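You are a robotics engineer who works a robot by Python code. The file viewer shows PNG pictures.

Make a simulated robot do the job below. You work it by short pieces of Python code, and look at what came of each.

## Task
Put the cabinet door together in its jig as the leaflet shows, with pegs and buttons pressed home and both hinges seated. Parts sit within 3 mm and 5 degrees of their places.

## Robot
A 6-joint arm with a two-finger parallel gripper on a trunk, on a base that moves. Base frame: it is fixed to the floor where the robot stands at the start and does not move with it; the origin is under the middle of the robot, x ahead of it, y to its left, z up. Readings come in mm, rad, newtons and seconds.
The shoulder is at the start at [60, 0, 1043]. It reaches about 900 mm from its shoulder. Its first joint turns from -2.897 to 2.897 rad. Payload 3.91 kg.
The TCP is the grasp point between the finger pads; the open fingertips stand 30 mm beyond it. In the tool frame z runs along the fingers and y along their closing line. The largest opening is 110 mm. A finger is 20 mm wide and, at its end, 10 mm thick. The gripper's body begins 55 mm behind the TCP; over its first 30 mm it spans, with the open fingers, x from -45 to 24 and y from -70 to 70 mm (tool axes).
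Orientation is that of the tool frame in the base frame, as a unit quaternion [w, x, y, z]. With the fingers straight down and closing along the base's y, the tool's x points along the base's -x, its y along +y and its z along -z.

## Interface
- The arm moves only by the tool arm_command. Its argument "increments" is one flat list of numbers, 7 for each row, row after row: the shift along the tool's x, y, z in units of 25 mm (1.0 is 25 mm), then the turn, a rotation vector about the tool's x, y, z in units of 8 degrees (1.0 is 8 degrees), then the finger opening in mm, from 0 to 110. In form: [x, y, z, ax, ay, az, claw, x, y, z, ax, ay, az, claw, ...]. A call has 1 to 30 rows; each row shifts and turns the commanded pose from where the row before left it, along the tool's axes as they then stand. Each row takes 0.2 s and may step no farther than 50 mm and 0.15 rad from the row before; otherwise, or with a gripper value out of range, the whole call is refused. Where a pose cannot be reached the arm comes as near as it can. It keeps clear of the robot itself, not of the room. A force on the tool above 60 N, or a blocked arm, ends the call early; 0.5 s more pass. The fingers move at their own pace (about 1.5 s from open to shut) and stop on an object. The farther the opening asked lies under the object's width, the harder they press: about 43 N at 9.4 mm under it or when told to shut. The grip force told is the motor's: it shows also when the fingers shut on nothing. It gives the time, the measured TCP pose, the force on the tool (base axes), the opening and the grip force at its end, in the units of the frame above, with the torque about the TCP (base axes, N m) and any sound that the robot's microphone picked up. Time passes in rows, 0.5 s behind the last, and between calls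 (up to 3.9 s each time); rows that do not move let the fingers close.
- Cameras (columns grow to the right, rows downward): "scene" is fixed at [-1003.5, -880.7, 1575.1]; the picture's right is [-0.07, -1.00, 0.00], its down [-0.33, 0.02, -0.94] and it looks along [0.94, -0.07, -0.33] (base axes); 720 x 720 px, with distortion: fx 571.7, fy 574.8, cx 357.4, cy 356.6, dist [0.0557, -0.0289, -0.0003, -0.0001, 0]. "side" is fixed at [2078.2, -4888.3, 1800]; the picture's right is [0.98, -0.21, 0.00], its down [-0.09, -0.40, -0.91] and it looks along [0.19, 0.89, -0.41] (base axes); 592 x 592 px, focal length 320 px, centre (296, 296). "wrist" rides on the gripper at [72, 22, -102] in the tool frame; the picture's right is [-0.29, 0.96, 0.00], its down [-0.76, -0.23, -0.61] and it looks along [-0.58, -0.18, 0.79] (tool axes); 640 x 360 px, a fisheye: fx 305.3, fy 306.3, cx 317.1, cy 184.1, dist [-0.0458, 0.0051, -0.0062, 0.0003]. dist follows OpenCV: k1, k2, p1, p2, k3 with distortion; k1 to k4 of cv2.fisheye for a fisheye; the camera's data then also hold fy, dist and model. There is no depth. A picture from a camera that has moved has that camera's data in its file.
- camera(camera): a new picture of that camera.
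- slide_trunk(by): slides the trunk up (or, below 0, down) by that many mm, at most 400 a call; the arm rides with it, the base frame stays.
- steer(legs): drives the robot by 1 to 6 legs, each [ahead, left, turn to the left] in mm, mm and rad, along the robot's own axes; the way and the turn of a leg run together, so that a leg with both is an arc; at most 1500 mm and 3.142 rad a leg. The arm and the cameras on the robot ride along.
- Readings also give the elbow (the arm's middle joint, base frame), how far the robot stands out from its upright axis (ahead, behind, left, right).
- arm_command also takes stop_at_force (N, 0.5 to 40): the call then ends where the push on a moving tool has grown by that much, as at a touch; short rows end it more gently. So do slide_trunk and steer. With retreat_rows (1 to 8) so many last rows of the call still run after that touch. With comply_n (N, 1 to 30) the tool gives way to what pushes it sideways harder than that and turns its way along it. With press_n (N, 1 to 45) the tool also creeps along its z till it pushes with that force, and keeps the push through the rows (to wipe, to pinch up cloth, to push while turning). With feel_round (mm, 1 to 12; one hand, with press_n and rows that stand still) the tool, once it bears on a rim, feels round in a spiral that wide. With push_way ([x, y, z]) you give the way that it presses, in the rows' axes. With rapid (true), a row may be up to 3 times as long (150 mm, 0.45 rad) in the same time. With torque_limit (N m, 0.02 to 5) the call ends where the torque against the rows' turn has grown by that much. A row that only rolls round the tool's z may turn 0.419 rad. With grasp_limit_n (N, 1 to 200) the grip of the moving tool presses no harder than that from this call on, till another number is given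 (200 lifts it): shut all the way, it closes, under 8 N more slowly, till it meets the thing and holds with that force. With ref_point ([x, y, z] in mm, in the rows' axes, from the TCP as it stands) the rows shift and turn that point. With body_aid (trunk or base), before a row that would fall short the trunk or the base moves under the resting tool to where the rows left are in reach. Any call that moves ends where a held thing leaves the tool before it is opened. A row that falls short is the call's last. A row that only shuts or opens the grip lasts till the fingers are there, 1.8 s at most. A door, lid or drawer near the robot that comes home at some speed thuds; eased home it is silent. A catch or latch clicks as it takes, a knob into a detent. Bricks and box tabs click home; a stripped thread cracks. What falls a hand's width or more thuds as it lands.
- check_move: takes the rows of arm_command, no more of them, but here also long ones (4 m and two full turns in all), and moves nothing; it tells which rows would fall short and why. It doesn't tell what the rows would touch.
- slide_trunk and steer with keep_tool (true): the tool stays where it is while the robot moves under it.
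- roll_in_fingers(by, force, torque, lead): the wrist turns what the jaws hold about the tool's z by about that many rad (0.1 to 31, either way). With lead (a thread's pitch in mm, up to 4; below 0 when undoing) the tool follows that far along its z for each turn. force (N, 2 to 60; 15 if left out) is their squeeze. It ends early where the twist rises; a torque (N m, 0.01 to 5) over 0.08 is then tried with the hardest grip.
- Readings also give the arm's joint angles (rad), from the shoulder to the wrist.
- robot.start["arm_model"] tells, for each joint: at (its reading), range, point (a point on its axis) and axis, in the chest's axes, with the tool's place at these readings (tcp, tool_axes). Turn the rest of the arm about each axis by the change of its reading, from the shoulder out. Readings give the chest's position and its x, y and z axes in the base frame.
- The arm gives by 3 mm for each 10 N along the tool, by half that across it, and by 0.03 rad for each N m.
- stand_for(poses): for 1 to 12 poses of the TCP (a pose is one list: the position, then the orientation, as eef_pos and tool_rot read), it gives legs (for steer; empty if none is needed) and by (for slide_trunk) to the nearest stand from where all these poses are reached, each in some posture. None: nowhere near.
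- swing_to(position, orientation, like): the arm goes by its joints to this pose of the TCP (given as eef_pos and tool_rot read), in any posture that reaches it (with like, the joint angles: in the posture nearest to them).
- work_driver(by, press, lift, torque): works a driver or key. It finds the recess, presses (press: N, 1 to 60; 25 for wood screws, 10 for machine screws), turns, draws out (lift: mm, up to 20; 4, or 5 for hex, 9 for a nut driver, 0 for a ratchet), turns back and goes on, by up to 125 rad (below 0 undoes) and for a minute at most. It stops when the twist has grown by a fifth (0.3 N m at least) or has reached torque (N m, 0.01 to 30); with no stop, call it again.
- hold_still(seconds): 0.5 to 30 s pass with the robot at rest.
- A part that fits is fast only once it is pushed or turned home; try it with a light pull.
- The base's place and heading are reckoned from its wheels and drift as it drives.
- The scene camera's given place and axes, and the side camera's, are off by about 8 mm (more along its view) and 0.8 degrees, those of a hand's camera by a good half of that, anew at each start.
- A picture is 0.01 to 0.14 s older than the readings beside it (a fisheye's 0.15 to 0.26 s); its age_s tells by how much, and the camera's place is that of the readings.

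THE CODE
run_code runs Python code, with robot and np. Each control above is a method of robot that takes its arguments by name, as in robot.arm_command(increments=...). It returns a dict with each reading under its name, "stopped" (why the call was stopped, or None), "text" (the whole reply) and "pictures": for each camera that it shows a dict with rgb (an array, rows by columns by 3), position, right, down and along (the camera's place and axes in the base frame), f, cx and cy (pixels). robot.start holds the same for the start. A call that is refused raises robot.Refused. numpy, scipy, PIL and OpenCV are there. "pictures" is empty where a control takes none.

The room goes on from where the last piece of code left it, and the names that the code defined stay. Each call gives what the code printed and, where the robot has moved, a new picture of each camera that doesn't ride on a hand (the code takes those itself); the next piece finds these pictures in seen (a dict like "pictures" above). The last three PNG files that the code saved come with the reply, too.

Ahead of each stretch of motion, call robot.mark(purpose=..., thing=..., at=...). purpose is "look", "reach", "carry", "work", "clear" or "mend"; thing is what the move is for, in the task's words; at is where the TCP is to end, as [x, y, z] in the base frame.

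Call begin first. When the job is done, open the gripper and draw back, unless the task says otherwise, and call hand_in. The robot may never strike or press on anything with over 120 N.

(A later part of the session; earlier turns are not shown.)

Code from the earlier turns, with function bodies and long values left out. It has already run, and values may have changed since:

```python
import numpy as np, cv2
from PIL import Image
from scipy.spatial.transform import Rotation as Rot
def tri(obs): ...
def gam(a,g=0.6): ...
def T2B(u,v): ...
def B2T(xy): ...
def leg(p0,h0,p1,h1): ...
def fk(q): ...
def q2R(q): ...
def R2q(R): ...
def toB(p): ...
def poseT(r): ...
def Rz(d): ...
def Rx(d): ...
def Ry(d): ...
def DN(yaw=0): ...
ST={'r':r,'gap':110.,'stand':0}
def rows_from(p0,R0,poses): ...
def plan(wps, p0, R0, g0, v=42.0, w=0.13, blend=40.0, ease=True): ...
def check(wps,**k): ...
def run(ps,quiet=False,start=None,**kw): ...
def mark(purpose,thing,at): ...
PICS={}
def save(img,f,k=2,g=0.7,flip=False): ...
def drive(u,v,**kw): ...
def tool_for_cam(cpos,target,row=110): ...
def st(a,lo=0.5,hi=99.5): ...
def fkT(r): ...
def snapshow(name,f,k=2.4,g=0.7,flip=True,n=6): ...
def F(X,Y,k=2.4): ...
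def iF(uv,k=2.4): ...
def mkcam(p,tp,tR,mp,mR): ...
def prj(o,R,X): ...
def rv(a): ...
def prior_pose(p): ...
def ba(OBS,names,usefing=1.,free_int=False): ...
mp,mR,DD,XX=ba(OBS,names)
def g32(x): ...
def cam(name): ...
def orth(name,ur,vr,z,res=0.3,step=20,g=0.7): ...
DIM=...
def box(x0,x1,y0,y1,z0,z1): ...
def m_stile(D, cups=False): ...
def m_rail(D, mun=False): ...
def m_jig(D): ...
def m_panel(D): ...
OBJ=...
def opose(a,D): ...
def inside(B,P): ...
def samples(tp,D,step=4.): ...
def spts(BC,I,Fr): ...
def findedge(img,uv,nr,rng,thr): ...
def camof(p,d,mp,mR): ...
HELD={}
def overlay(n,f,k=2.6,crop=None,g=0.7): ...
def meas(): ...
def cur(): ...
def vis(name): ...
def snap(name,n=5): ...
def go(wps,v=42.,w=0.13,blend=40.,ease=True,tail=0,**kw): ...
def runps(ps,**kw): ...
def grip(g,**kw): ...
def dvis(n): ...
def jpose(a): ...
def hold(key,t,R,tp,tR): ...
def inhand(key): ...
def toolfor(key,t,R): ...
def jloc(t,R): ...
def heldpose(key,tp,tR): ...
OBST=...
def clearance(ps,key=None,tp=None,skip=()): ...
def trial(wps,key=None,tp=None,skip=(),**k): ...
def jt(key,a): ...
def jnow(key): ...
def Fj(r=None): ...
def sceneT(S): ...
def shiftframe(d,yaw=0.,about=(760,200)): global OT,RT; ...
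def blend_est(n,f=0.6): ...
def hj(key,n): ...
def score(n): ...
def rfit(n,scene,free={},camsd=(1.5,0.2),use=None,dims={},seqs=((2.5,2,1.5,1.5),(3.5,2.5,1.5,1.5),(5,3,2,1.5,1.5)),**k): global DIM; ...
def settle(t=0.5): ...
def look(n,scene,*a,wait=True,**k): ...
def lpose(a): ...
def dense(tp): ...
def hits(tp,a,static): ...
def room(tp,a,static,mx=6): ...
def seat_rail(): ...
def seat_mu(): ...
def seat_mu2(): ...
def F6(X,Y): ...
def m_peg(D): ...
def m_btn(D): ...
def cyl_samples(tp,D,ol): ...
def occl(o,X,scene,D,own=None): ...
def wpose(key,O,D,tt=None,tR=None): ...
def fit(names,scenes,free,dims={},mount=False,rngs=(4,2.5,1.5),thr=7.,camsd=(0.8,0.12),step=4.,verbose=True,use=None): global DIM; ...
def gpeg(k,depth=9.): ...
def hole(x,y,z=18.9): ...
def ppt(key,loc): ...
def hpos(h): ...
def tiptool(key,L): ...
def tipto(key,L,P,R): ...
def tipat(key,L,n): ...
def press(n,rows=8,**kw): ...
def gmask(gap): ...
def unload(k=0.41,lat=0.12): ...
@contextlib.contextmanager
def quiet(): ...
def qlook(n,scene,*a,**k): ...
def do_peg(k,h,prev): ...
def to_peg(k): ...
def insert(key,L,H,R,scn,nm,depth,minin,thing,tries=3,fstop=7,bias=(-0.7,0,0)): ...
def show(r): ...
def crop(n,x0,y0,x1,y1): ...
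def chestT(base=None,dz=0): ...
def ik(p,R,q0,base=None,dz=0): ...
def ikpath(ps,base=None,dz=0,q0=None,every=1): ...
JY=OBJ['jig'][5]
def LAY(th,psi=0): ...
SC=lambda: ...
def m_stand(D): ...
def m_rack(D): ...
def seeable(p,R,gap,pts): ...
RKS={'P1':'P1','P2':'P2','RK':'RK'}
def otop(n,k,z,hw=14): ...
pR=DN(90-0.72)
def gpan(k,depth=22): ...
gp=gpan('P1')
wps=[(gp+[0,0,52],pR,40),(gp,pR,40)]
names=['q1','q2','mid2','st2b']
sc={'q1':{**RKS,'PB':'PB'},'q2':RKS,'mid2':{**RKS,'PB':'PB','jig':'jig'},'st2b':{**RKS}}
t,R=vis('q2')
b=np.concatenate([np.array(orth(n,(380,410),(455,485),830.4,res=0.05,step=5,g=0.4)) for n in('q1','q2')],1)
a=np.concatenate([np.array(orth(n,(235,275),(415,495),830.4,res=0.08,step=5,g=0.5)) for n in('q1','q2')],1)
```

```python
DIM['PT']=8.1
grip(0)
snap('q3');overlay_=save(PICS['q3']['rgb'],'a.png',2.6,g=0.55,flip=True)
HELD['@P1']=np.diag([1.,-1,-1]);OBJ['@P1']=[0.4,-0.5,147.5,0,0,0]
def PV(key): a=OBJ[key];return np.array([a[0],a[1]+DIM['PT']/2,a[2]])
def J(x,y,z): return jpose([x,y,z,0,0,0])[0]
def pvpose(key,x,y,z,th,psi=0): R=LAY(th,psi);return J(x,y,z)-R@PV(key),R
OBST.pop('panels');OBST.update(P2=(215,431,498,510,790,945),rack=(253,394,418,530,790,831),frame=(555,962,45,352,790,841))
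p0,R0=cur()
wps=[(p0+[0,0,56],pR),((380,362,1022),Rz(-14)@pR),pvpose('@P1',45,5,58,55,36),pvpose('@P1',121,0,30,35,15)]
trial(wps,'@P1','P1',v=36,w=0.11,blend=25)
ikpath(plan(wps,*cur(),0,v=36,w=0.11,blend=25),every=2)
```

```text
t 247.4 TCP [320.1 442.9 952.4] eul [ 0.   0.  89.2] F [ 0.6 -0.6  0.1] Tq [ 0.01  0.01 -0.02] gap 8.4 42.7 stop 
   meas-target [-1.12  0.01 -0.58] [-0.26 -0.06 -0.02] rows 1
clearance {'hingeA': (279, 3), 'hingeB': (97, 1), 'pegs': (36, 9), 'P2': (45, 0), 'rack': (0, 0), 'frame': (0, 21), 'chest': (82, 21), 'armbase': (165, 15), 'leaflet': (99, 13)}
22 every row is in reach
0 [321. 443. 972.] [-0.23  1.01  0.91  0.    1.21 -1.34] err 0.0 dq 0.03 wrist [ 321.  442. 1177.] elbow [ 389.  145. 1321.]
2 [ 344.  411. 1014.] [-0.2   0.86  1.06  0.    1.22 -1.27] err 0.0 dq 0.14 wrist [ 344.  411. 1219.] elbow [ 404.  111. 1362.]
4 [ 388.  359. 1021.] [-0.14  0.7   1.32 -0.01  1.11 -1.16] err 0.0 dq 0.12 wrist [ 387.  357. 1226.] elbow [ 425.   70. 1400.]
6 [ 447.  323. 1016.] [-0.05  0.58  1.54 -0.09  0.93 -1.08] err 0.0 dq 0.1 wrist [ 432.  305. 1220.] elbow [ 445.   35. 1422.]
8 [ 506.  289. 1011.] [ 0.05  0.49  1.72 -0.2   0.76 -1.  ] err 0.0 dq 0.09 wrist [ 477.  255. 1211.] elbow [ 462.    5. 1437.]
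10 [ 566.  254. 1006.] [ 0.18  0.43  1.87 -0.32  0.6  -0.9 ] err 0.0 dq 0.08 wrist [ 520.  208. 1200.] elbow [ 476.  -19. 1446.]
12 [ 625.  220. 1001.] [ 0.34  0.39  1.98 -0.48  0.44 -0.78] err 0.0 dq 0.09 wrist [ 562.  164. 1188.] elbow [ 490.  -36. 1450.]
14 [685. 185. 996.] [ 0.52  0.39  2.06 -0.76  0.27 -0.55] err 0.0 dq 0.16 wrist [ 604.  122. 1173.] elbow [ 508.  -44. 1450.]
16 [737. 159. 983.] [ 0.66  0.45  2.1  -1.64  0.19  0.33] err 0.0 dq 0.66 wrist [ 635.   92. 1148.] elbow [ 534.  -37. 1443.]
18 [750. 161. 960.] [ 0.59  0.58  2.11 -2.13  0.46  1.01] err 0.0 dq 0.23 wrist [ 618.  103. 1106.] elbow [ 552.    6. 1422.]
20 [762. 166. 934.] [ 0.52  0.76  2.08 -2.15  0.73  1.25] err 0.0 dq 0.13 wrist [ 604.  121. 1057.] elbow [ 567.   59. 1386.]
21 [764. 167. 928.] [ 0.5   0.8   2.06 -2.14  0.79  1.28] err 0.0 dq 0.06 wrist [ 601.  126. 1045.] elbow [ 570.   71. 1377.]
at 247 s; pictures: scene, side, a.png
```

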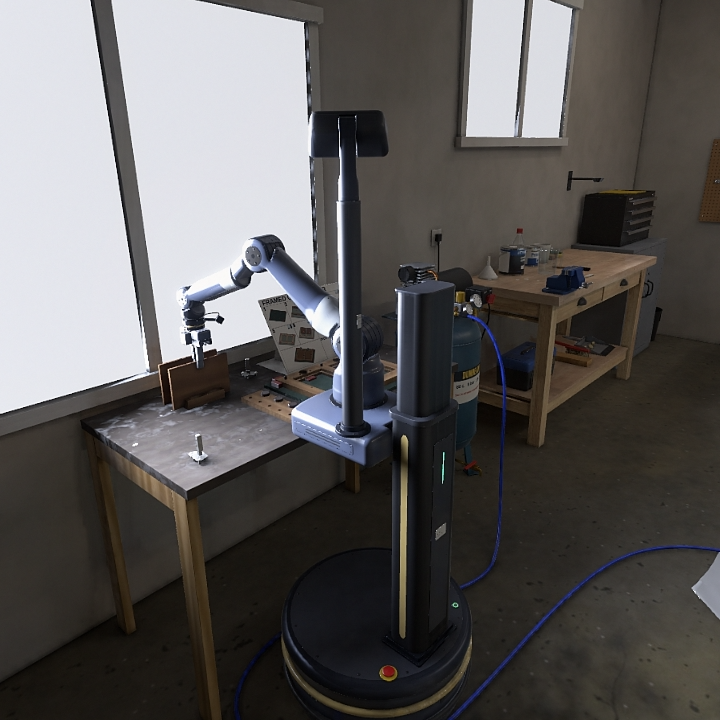

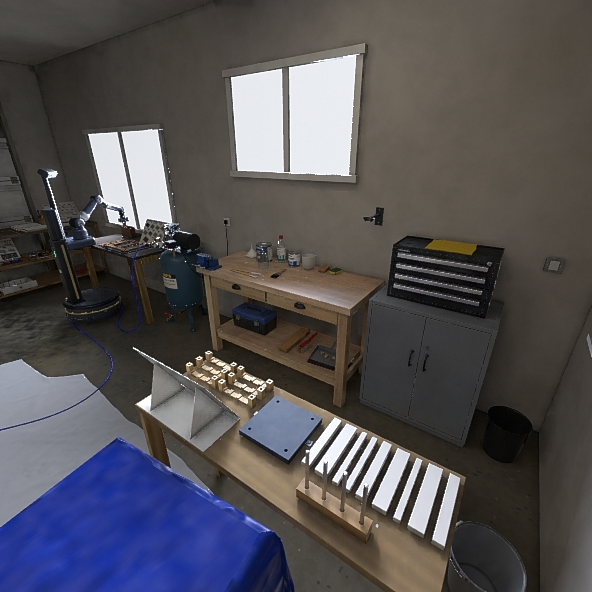

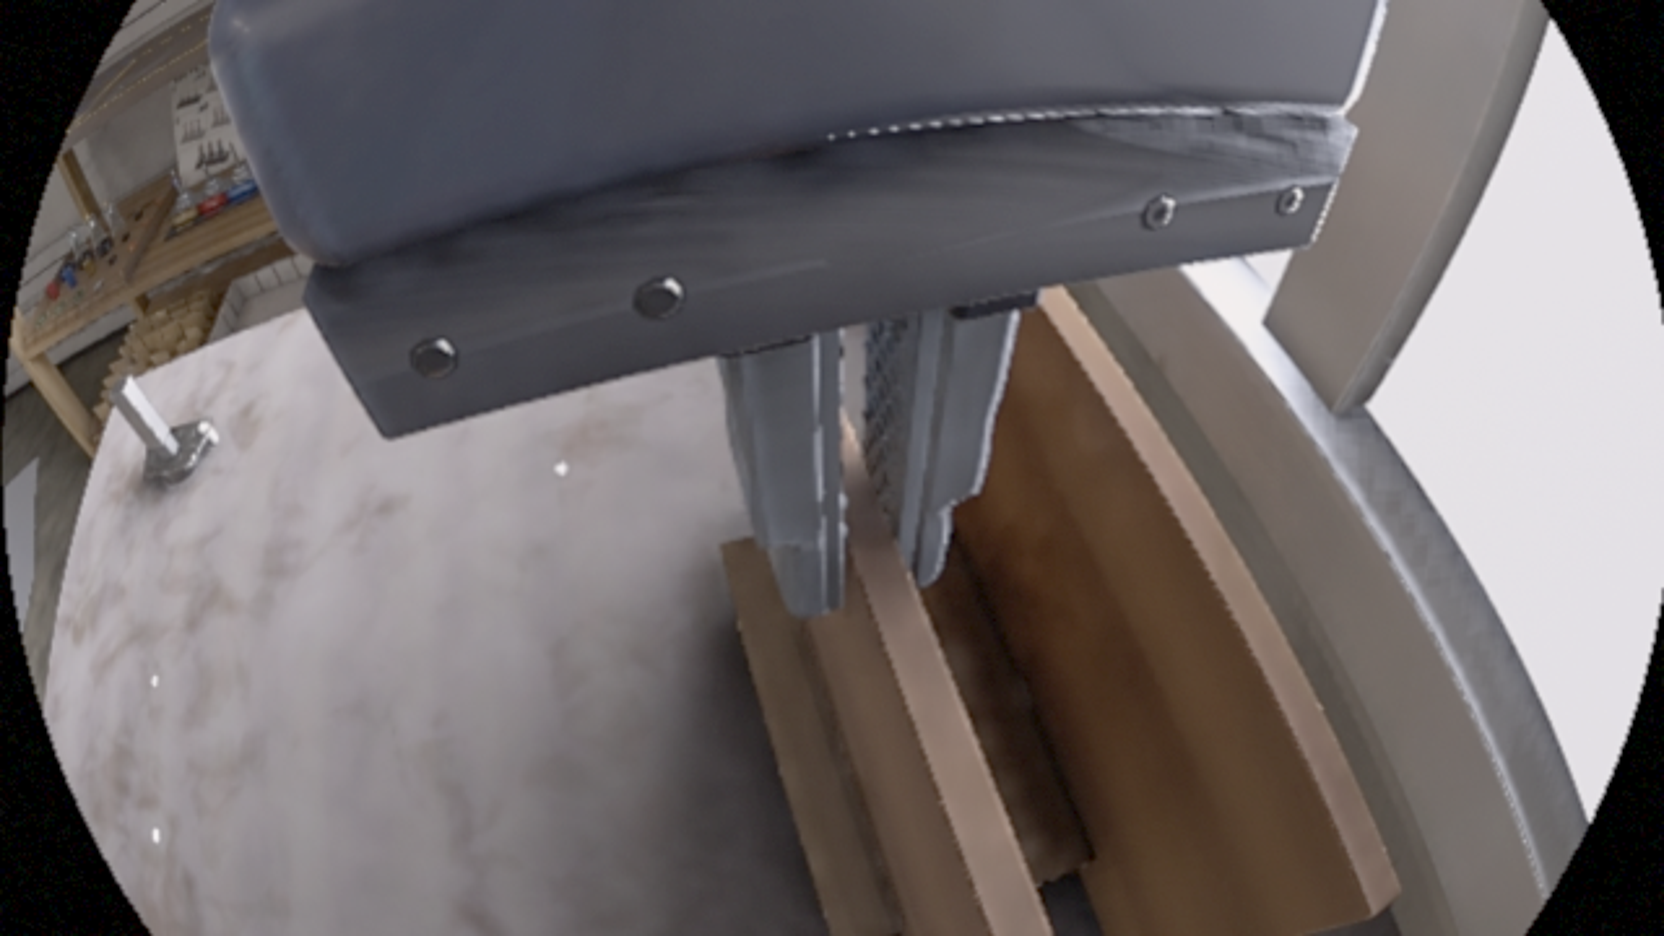

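```python
ST['est']=(np.array([321.8,443.1,952.4]),pR)
p0,R0=cur()
wps=[(p0+[0,0,56],pR),((372,365,1020),Rz(-14)@pR),pvpose('@P1',-70,12,64,56,24),pvpose('@P1',121,0,30,35,14)]
trial(wps,'@P1','P1',v=36,w=0.12,blend=45)
ps=plan(wps,*cur(),0,v=36,w=0.12,blend=45)
ikpath(ps,every=2)
for p,R,g in ps:
    t,Ro=heldpose('@P1',p,R);C=[t+Ro@np.array([s*107,4*y,0]) for s in(-1,1) for y in(-1,)];print(np.round(C).tolist())
```

```text
clearance {'hingeA': (278, 3), 'hingeB': (97, 1), 'pegs': (38, 8), 'P2': (45, 0), 'rack': (0, 0), 'frame': (0, 18), 'chest': (82, 17), 'armbase': (120, 13), 'leaflet': (101, 17)}
19 every row is in reach
0 [322. 443. 972.] [-0.23  1.01  0.91  0.    1.22 -1.34] err 0.0 dq 0.04 wrist [ 322.  443. 1177.] elbow [ 389.  146. 1320.]
2 [ 344.  409. 1013.] [-0.2   0.85  1.07  0.    1.22 -1.25] err 0.0 dq 0.15 wrist [ 344.  409. 1218.] elbow [ 403.  110. 1363.]
4 [ 386.  356. 1018.] [-0.15  0.69  1.34 -0.03  1.08 -1.11] err 0.0 dq 0.13 wrist [ 382.  351. 1223.] elbow [ 423.   67. 1401.]
6 [ 438.  315. 1014.] [-0.1   0.56  1.59 -0.17  0.9  -0.88] err 0.0 dq 0.12 wrist [ 413.  292. 1216.] elbow [ 437.   29. 1425.]
8 [ 490.  275. 1010.] [-0.03  0.47  1.78 -0.36  0.75 -0.61] err 0.0 dq 0.14 wrist [ 442.  239. 1206.] elbow [ 449.   -3. 1440.]
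10 [ 543.  235. 1005.] [ 0.05  0.4   1.95 -0.61  0.64 -0.27] err 0.0 dq 0.18 wrist [ 471.  192. 1192.] elbow [ 459.  -26. 1449.]
12 [ 596.  196. 1000.] [ 0.15  0.37  2.08 -0.93  0.56  0.13] err 0.0 dq 0.21 wrist [ 499.  151. 1175.] elbow [ 469.  -38. 1452.]
14 [656. 177. 979.] [ 0.28  0.46  2.14 -1.43  0.55  0.64] err 0.0 dq 0.29 wrist [ 533.  132. 1137.] elbow [ 491.   -9. 1441.]
16 [718. 173. 949.] [ 0.4   0.66  2.11 -1.89  0.66  1.08] err 0.0 dq 0.21 wrist [ 570.  131. 1085.] elbow [ 532.   43. 1408.]
18 [764. 169. 928.] [ 0.49  0.8   2.05 -2.1   0.79  1.27] err 0.0 dq 0.05 wrist [ 600.  131. 1045.] elbow [ 568.   73. 1376.]
[[215.0, 441.0, 824.0], [429.0, 438.0, 824.0]]
[[219.0, 435.0, 857.0], [433.0, 431.0, 857.0]]
[[237.0, 418.0, 866.0], [450.0, 393.0, 866.0]]
[[258.0, 399.0, 870.0], [468.0, 355.0, 870.0]]
[[287.0, 388.0, 869.0], [491.0, 324.0, 872.0]]
[[322.0, 384.0, 865.0], [519.0, 300.0, 873.0]]
[[361.0, 379.0, 862.0], [548.0, 277.0, 874.0]]
[[400.0, 374.0, 861.0], [577.0, 253.0, 875.0]]
[[441.0, 367.0, 860.0], [605.0, 229.0, 875.0]]
[[483.0, 358.0, 861.0], [632.0, 205.0, 875.0]]
[[526.0, 348.0, 863.0], [659.0, 181.0, 875.0]]
[[569.0, 336.0, 866.0], [685.0, 156.0, 875.0]]
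[[613.0, 323.0, 870.0], [712.0, 133.0, 874.0]]
[[659.0, 313.0, 869.0], [741.0, 115.0, 870.0]]
[[705.0, 308.0, 863.0], [779.0, 108.0, 864.0]]
[[749.0, 307.0, 855.0], [816.0, 103.0, 857.0]]
[[793.0, 304.0, 849.0], [852.0, 99.0, 850.0]]
[[836.0, 301.0, 843.0], [888.0, 94.0, 843.0]]
[[855.0, 300.0, 840.0], [904.0, 91.0, 840.0]]
at 247 s; pictures: scene, side
```

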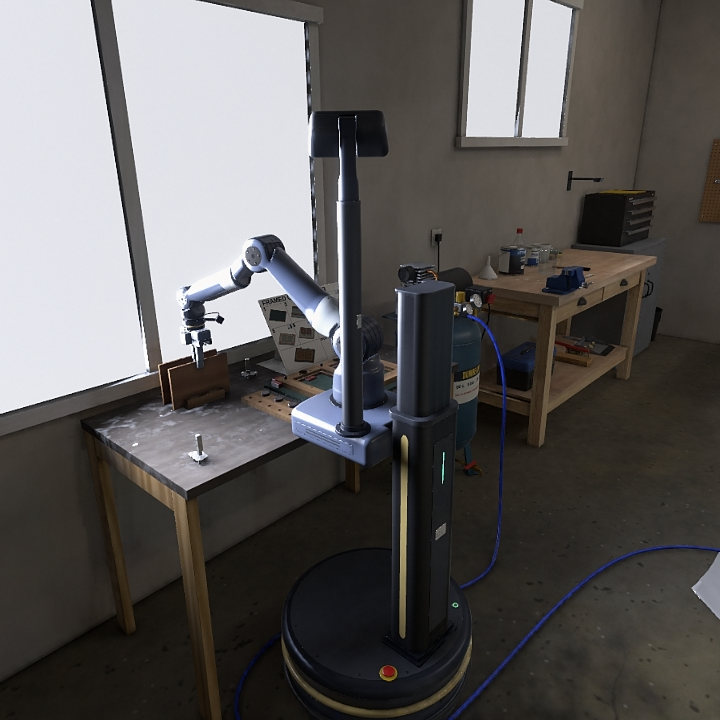

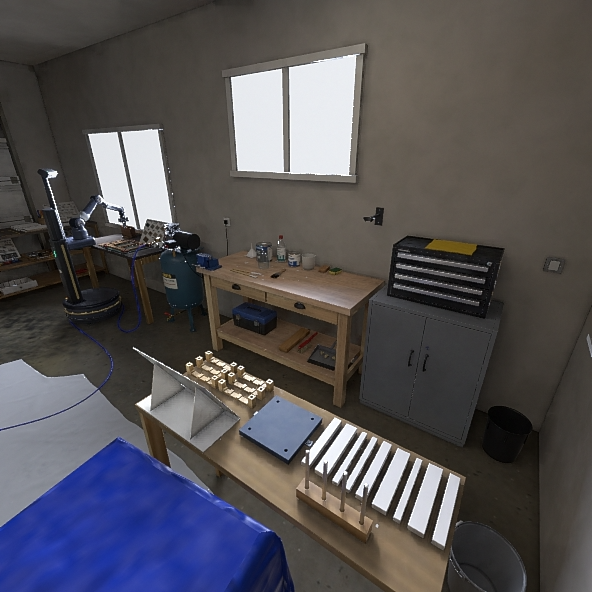

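```python
def lift_then(dzs,wps,**k):
    p0,R0=cur();g=ST['gap'];pre=[(p0+[0,0,d],R0,g) for d in dzs]
    return pre+plan(wps,pre[-1][0],R0,g,**k)
p0,R0=cur()
end=pvpose('@P1',121,0,30,35,14)
ps=lift_then((9,25,44),[(p0+[2,-4,66],pR),((372,365,1022),Rz(-14)@pR),pvpose('@P1',-70,12,64,56,24),pvpose('@P1',100,0,38,37,15),end],v=36,w=0.115,blend=45)
clearance(ps,'@P1','P1');print(len(ps))
mark('carry','a panel',pvpose('@P1',153,0,9.5,35,0)[0])
runps(ps)
sc={**SC(),'P1':'@P1'}
look('q4',sc,camsd=(2.5,0.25),use=list(SC()),seqs=((6,4,2.5,1.5,1.5),(4,2.5,1.5,1.5),(2.5,2,1.5,1.5)))
def pvat(key,n): t,R=vis(n);return jloc(t+R@PV(key),R@LAY(35,0).T@Rz(JY))
print(pvat('@P1','q4'),ST['r']['mean force'] if 'mean force' in ST['r'] else '')
```

```text
clearance {'hingeA': (278, 5), 'hingeB': (97, 3), 'pegs': (39, 11), 'P2': (45, 1), 'rack': (0, 0), 'frame': (0, 20), 'chest': (81, 19), 'armbase': (120, 16), 'leaflet': (101, 20)}
21
t 252.2 TCP [766.4 171.3 926.7] eul [  0.5 -54.6  12.7] F [ 0.2 -0.2 -1.5] Tq [-0.03  0.11 -0.03] gap 8.4 43.2 stop 
   meas-target [ 2.54  2.07 -1.06] [0.16 0.49 0.01] rows 21
q4 [-0.83  0.38 -0.86 -0.08  0.04 -0.1 ] {'jig': 39, 'PS': 1, 'HS': 62, 'RR': 49, 'LR': 29, 'MU': 111}
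rms 0.25450914167076627 score 0.497
vis [764.68 171.87 926.1 ] -est [ 0.84  2.65 -1.66] [ 0.02  0.45 -0.15] q [0.489, 0.808, 0.0, 2.035, -2.087, 0.778, 1.258]
   held in jig frame [123.47   2.93  30.74  54.57   0.12 -76.15]
[121.18   2.38  27.44   0.12   0.43  13.85] [0.05, 0.44, -1.7]
at 253 s; pictures: scene, side, a.png
```

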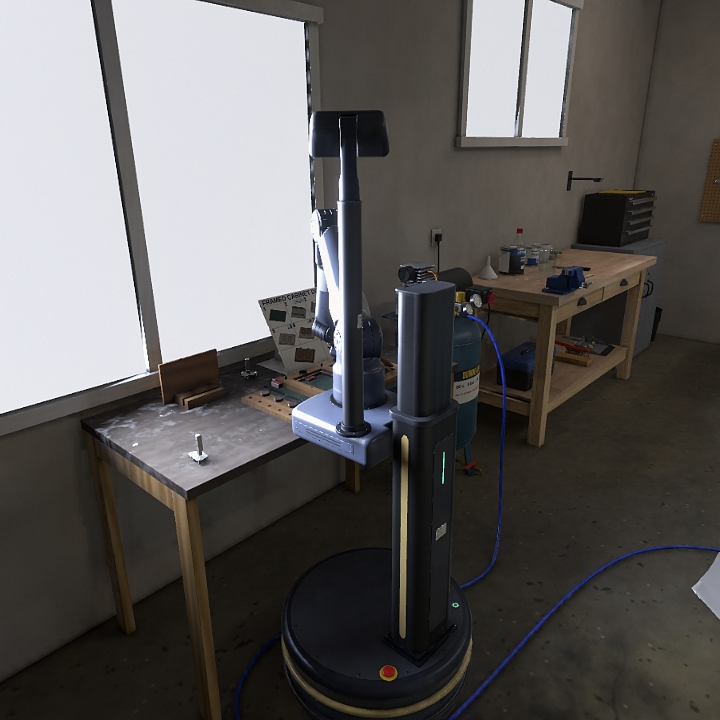

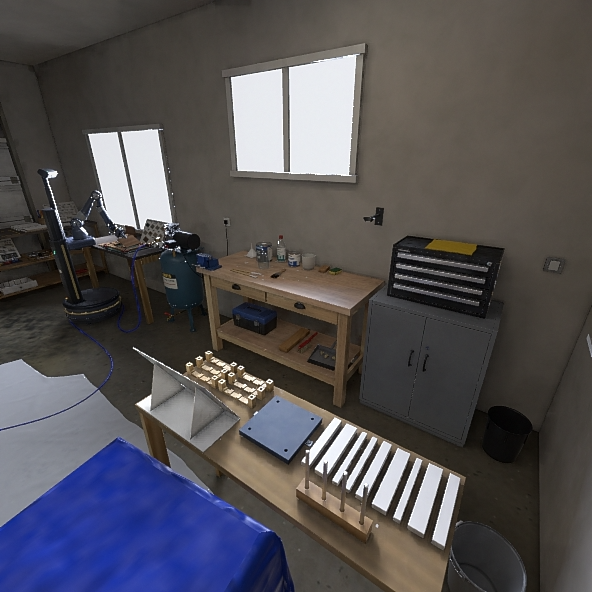

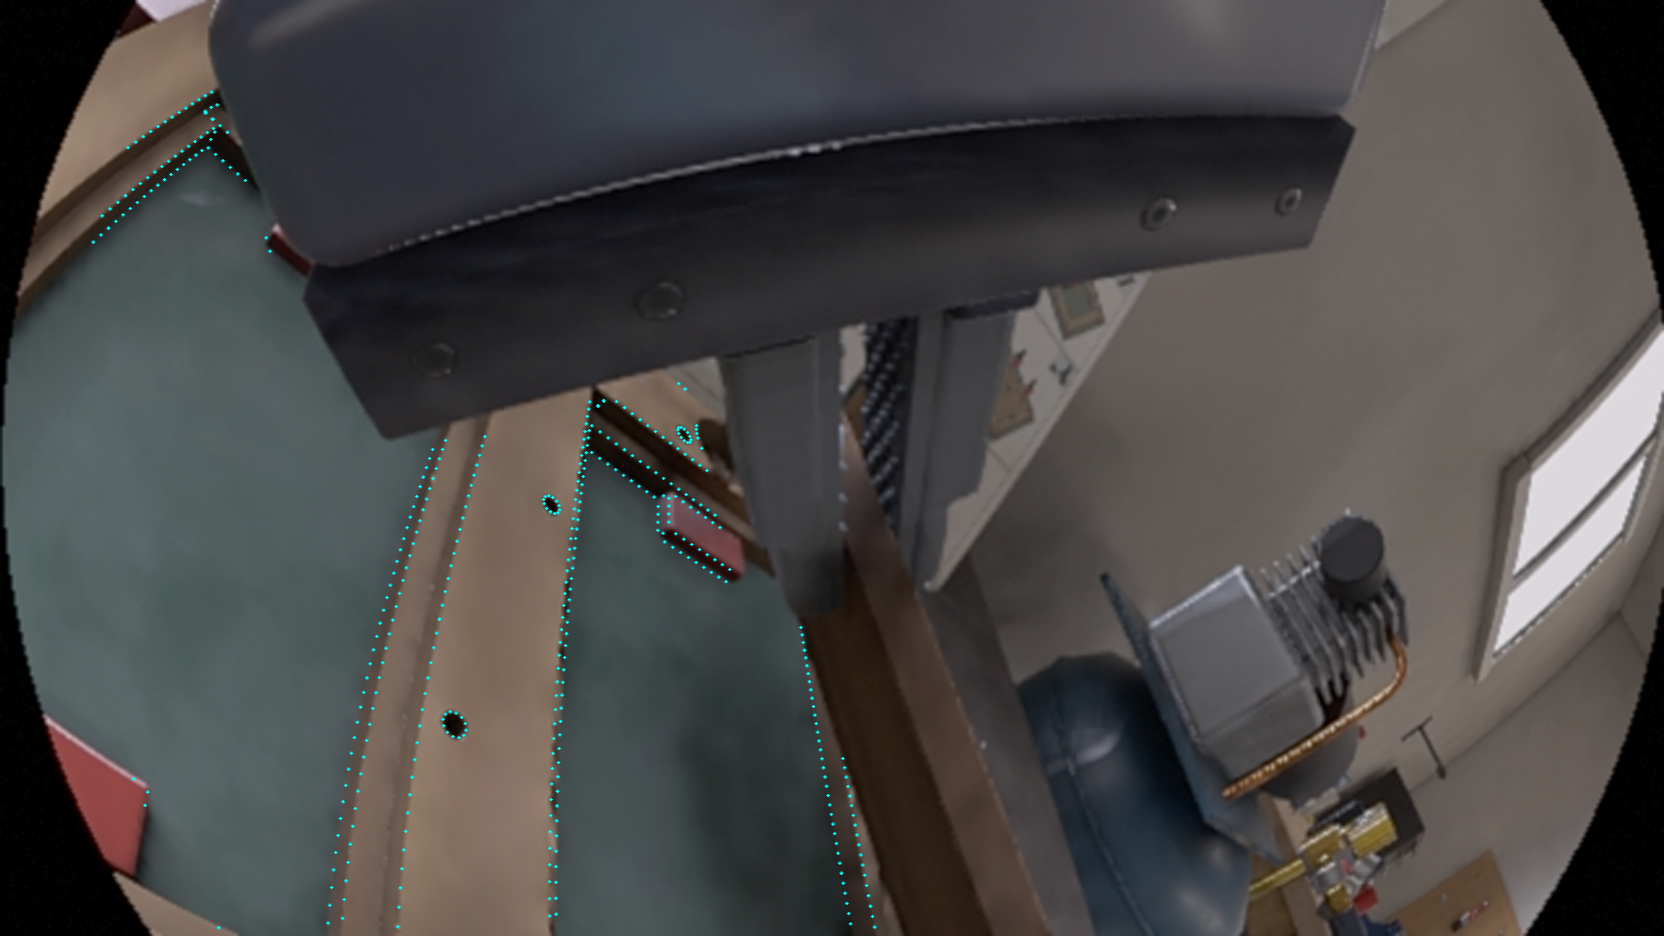

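```python
o0=list(OBJ['@P1'])
for n in('q3','q4'):
    OBJ['@P1']=list(o0);d=DD[n].copy()
    with quiet() as b: fit([n],{n:{'P1':'@P1'}},{'@P1':(0,0.5,0.01,0.6,0.01,0.5)},camsd=(0,0),rngs=(3,2,1.5),thr=4.)
    print(n,b.getvalue());DD[n]=d;overlay(n,'b.png' if n=='q3' else 'c.png',6,crop=(280,130,440,360),g=0.5)
OBJ['@P1']=list(o0)
```

```text
q3 @P1 [  0.4   -0.51 147.5   -0.07   0.    -0.04] sd [0.   0.47 0.01 0.2  0.01 0.17]
q3 [0. 0. 0. 0. 0. 0.] {'P1': 34}
rms 0.13944418853885182

q4 @P1 [  0.4   -0.18 147.5   -0.18  -0.    -0.  ] sd [0.   0.16 0.01 0.09 0.01 0.17]
q4 [-0.83  0.38 -0.86 -0.08  0.04 -0.1 ] {'P1': 61}
rms 0.19629621716991053
at 253 s; pictures: b.png, c.png
```

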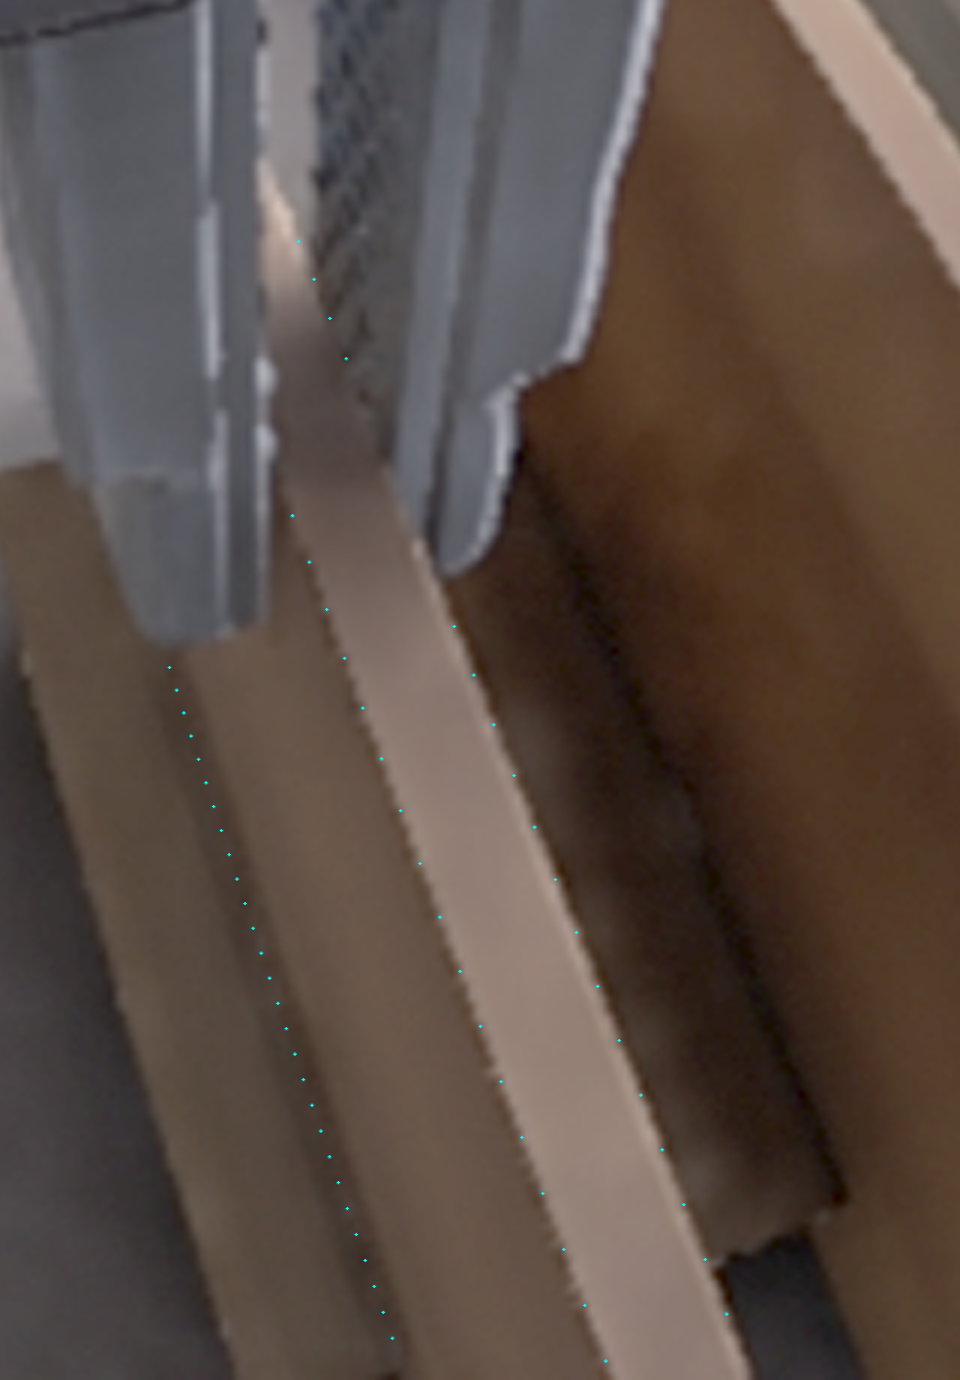

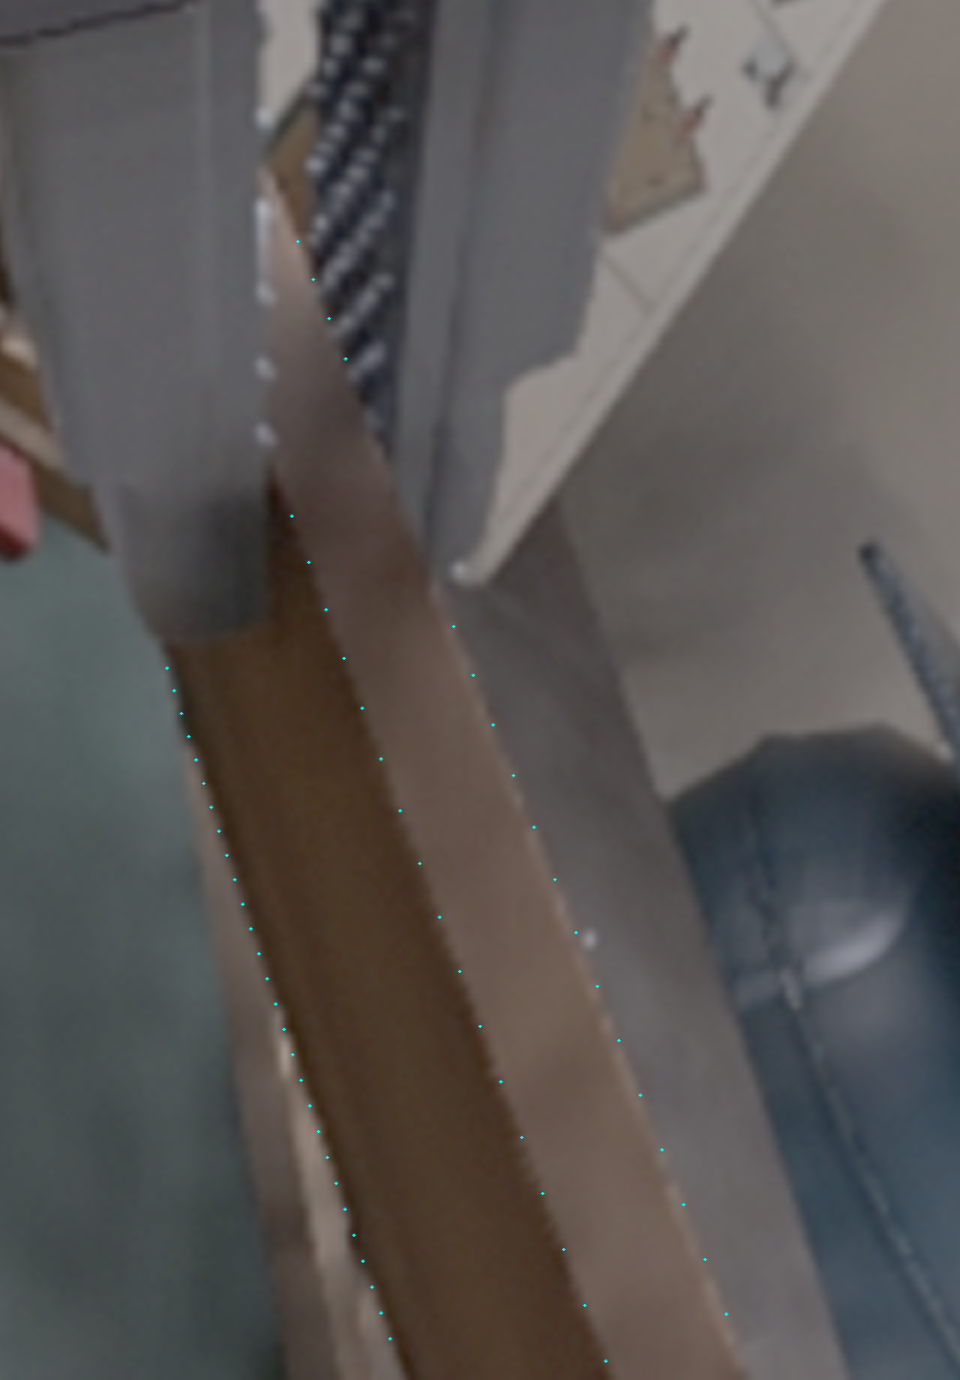

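```python
OBJ['@P1'][1]=-0.3
blend_est('q4',0.85)
k='@P1'
wps=[pvpose(k,123,-0.1,14,35,13.5),pvpose(k,137,-0.1,12.8,35,6.5),pvpose(k,149,-0.1,12.3,35,0.3),pvpose(k,151.3,-0.1,11,35,0)]
ps=plan(wps,*cur(),0,v=5,w=0.03,blend=4,ease=False);print(len(ps))
mark('work','a panel',wps[-1][0])
runps(ps,stop_at_force=4)
sc={**SC(),'P1':'@P1'}
look('q5',sc,camsd=(2,0.2),use=list(SC()))
print(pvat(k,'q5'),ST['r']['mean force'],ST['r']['wrist_torque'])
```

```text
11
t 255.4 TCP [791.1 196.5 908.7] eul [  0.  -55.1  -0.5] F [-0.3  0.8 -1.4] Tq [0.01 0.07 0.04] gap 8.4 42.8 stop 
   meas-target [-0.16 -0.97 -0.23] [ 0.02 -0.13  0.46] rows 11
q5 [-0.72  0.1  -1.03 -0.08  0.06 -0.1 ] {'jig': 70, 'HS': 84, 'LR': 25, 'MU': 92}
rms 0.31312678460307447 score 0.457
vis [789.81 196.22 907.79] -est [-1.48 -1.21 -1.14] [ 0.11 -0.05  0.25] q [0.454, 0.922, 0.0, 1.812, -1.707, 0.841, 1.073]
   held in jig frame [152.24  -0.63  13.28  55.05   0.11 -89.75]
[149.92  -0.63   9.96   0.11  -0.05   0.25] [-0.11, 0.09, -1.43] [0.13, 0.07, 0.01]
at 256 s; pictures: scene, side, a.png
```

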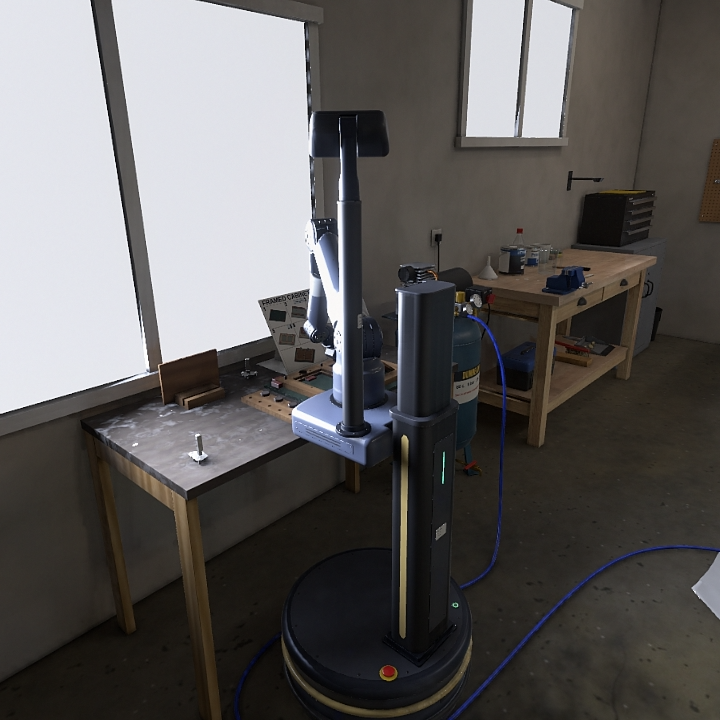

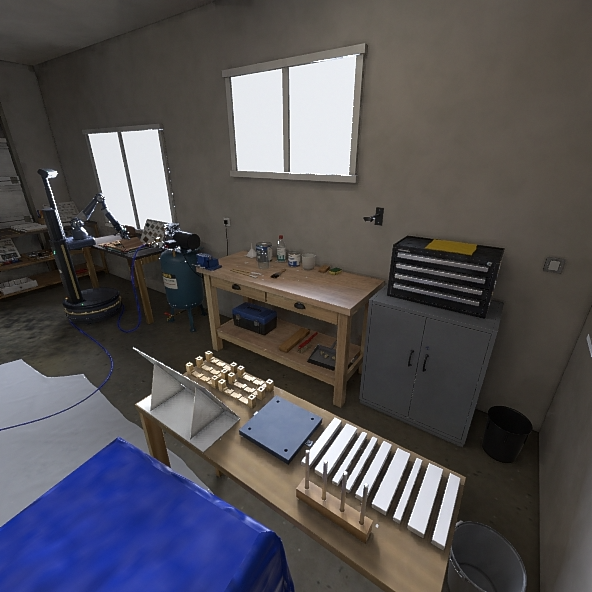

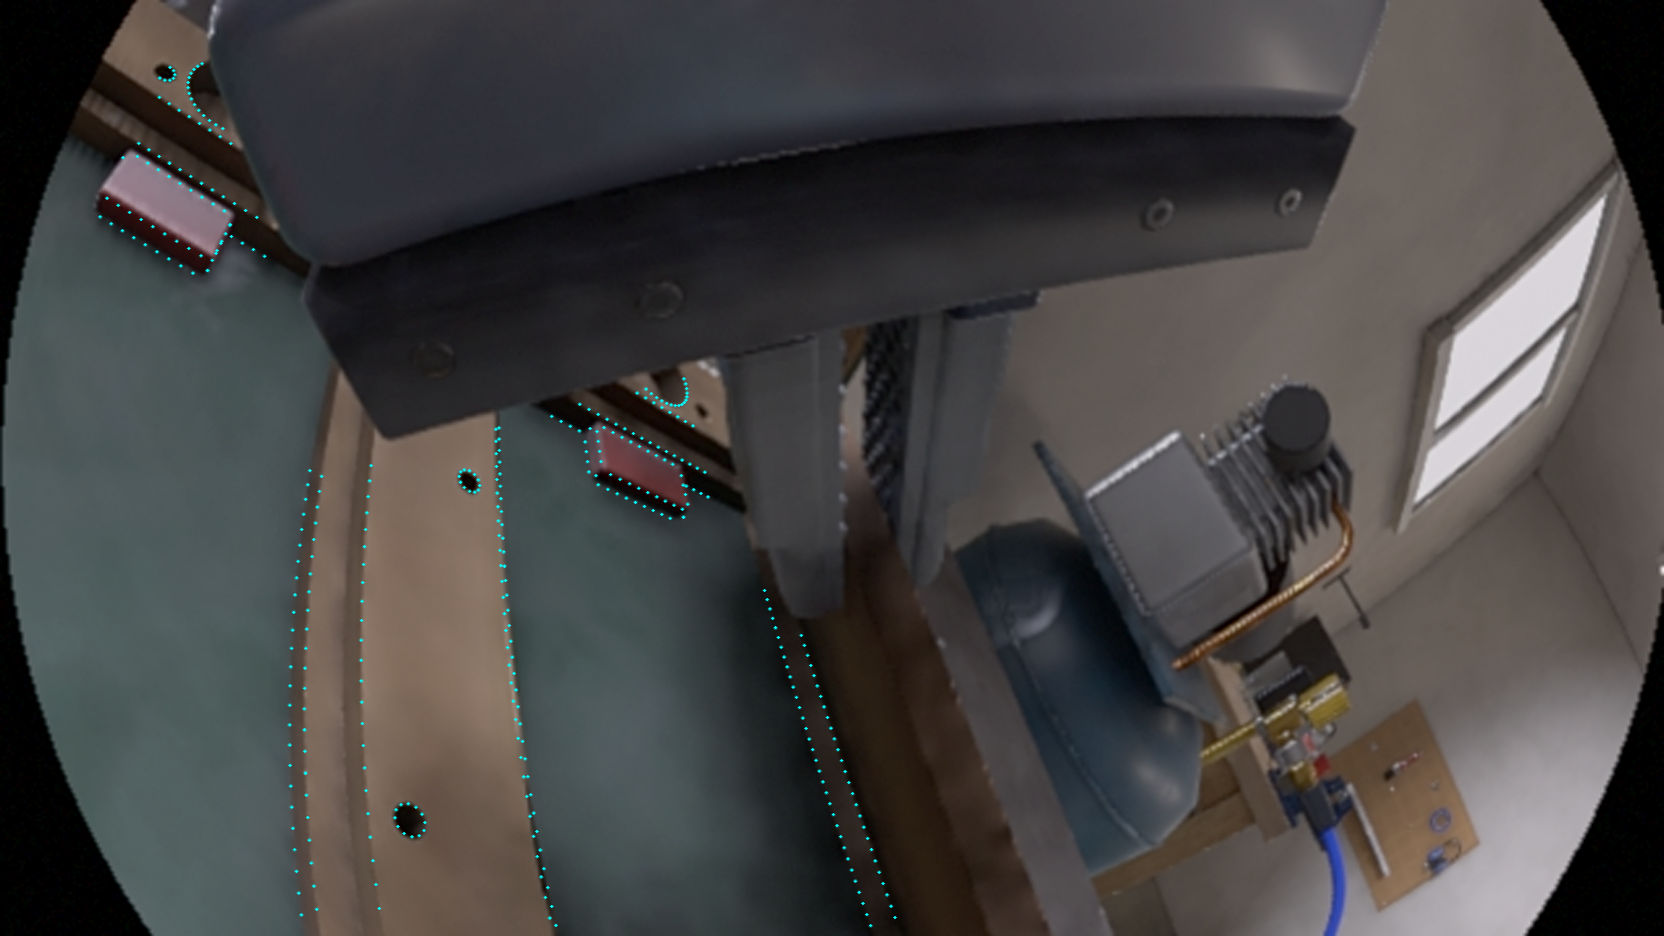

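```python
blend_est('q5',0.85)
go([pvpose(k,153.0,-0.2,9.9,35,0)],v=1.6,ease=False,stop_at_force=3)
def kpose(x,z,g,th=35,y=-0.2): R=LAY(th);return J(x,y,z)-R@np.array([0.4,-0.5+g/2,31.5]),R,g
def letdown(x0):
    p0,R0=cur();a=kpose(x0-123.5,30.0,100);b=kpose(x0-143.5,30.0,100)
    ps=[(p0+(a[0]-p0)*f,a[1],100) for f in(0.03,0.12,0.28,0.46,0.64,0.82,0.96)]+[(a[0]+(b[0]-a[0])*f,a[1],100) for f in(0.12,0.35,0.6,0.83,1.)]
    mark('work','a panel',b[0]);return runps(ps,stop_at_force=6)
r=letdown(153.)
look('q6',SC(),camsd=(2,0.2))
def kat(n): t,R=vis(n);return jloc(t+R@np.array([0.4,-0.5+PICS[n]['gap']/2,31.5]),R@LAY(35,0).T@Rz(JY))
print(kat('q6'),r['text'][-200:])
```

```text
t 257.3 TCP [792.3 197.7 909.5] eul [  0.1 -55.2  -0.7] F [ 0.2  0.5 -1.6] Tq [-0.    0.11 -0.01] gap 8.4 42.8 stop 
   meas-target [-0.67  0.38  1.67] [ 0.05 -0.19  0.31] rows 2
t 261.3 TCP [771.6 198.5 900.3] eul [  0.3 -55.2  -1. ] F [-0.3 -0.9 -0.4] Tq [0. 0. 0.] gap 100.1 0.2 stop 
   meas-target [0.84 0.84 1.43] [ 0.15 -0.24  0.12] rows 12
q6 [-0.76  0.   -0.74 -0.01  0.08 -0.11] {'jig': 45, 'HS': 68, 'LR': 113, 'MU': 70, 'g2': 18}
rms 0.2823594256764622 score 0.355
vis [770.36 198.06 899.55] -est [-0.39  0.4   0.68] [ 0.13 -0.15 -0.03] q [0.403, 0.941, 0.0, 1.824, -1.684, 0.866, 1.115]
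[ 9.23  0.33 30.64  0.13 -0.15 -0.03] ing: [417.2, -1016.2, 0.769]
stands out: [457.0, 296.0, 296.0, 374.0]
chest position: [423.6, -1015.9, 1102.6]
chest axes: [[0.7187, 0.6953, -0.0008], [-0.6953, 0.7187, 0.0001], [0.0006, 0.0005, 1.0]]
at 262 s; pictures: scene, side, a.png
```

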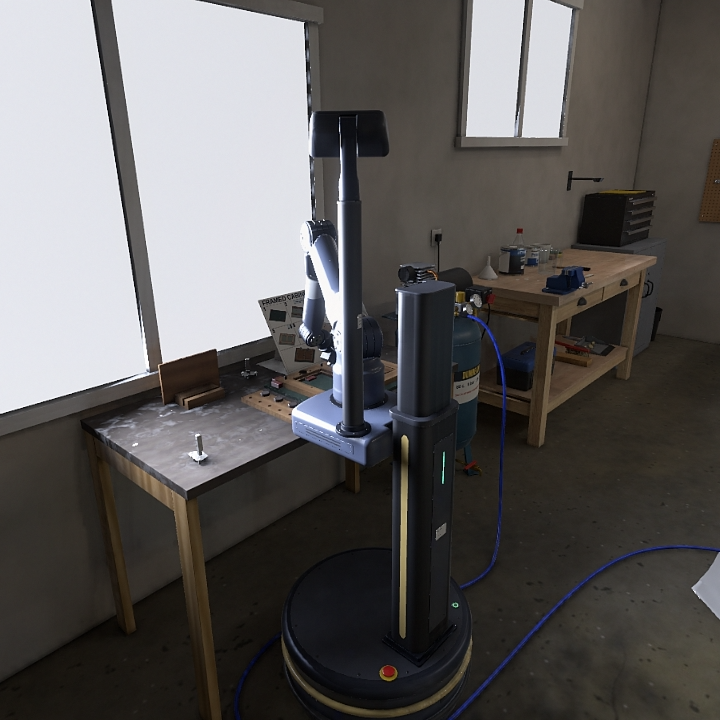

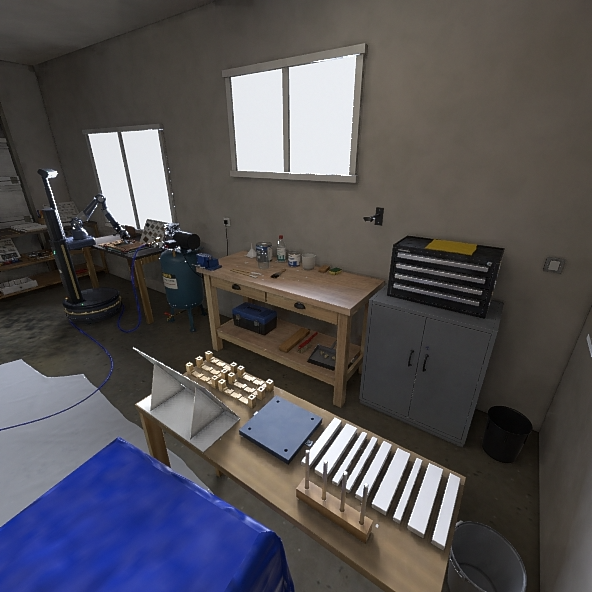

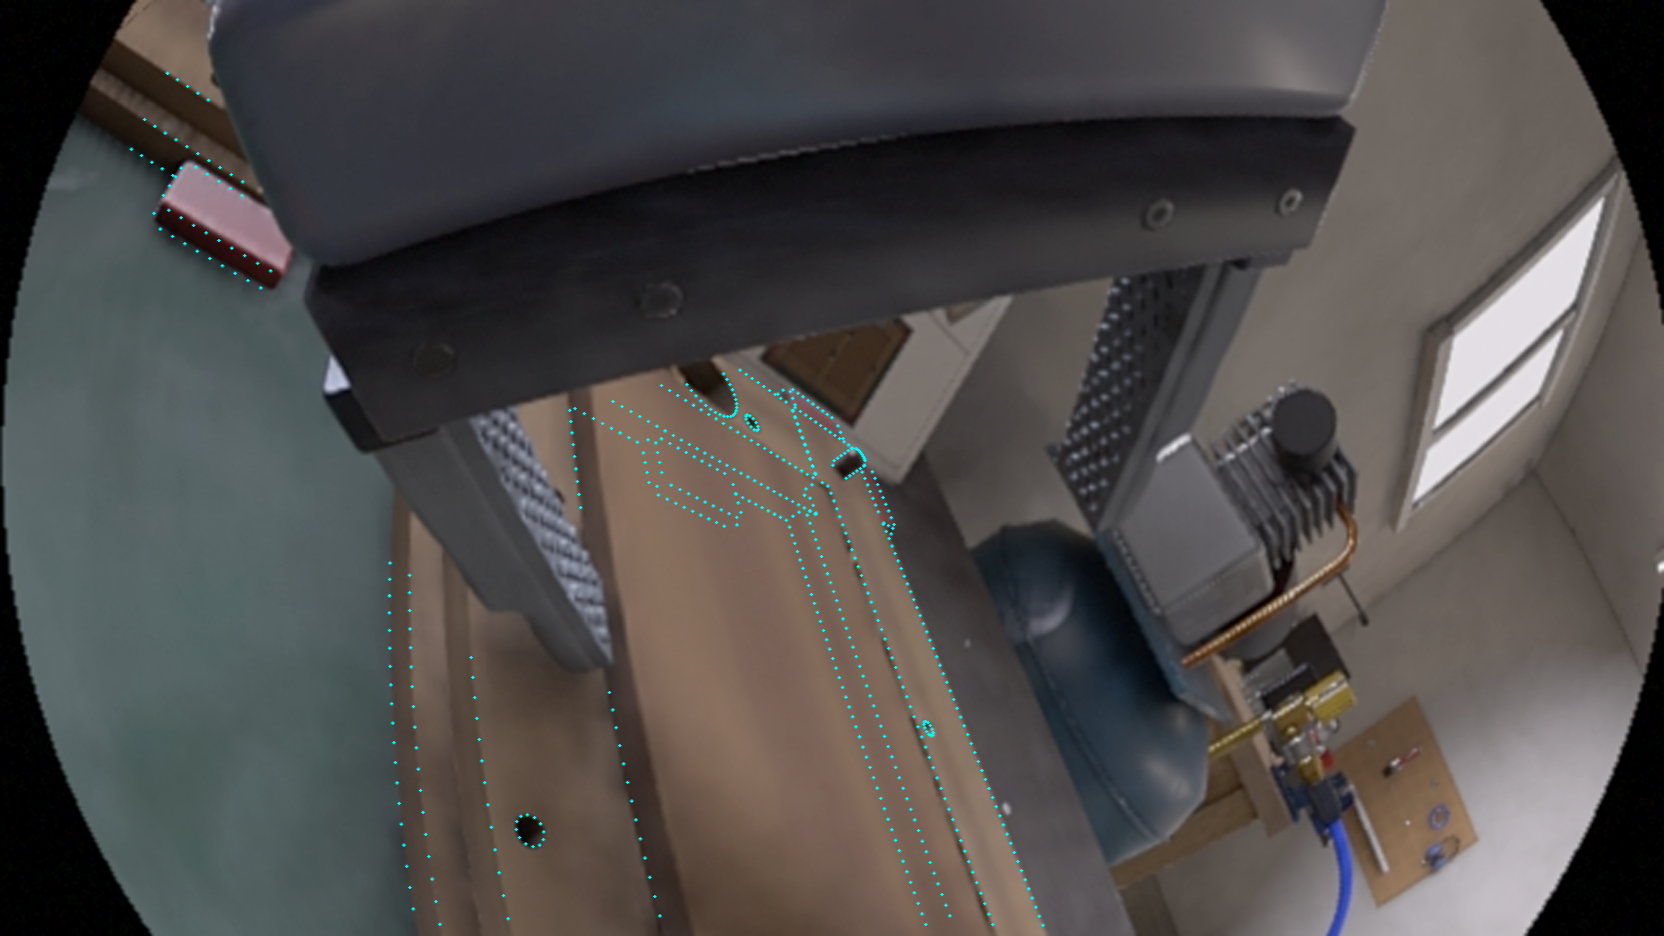

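```python
blend_est('q6',0.9)
def nudge(x0,xs=(14.5,17.5,19.7,21.7,23.5),z=29.6):
    ps=[kpose(x0+x,z,100) for x in xs];mark('work','a panel',ps[-1][0]);return runps(ps,stop_at_force=5)
r=nudge(0,(12,15,17.5,19.7,21.7,23.5))
OBJ['#Q1']=[87.4,-0.1,DIM['H'],0,0,90]
look('q7',{**SC(),'Q1':'#Q1'},camsd=(2,0.2),use=list(SC()))
print(kat('q7'),[l for l in r['text'].split('\n') if 'heard' in l or 'sound' in l])
save(PICS['q7']['rgb'],'b.png',2.6,flip=True)
```

```text
t 263.4 TCP [785.5 196.8 899.9] eul [  0.3 -55.2  -1. ] F [ 0.  -0.7 -0.6] Tq [-0.02  0.01 -0.03] gap 100.1 0.1 stop 
   meas-target [ 0.72 -0.61  1.43] [ 0.15 -0.24  0.12] rows 6
q7 [-0.63  1.25 -0.8  -0.06  0.07 -0.14] {'jig': 56, 'HS': 62, 'LR': 115, 'MU': 77, 'g2': 15}
rms 0.29546464973152914 score 0.572
vis [784.07 197.44 898.69] -est [-0.68  0.    0.22] [ 0.12 -0.13 -0.05] q [0.438, 0.948, 0.0, 1.806, -1.707, 0.852, 1.103]
[22.92 -0.08 29.78  0.12 -0.13 -0.05] []
at 264 s; pictures: scene, side, a.png, b.png
```

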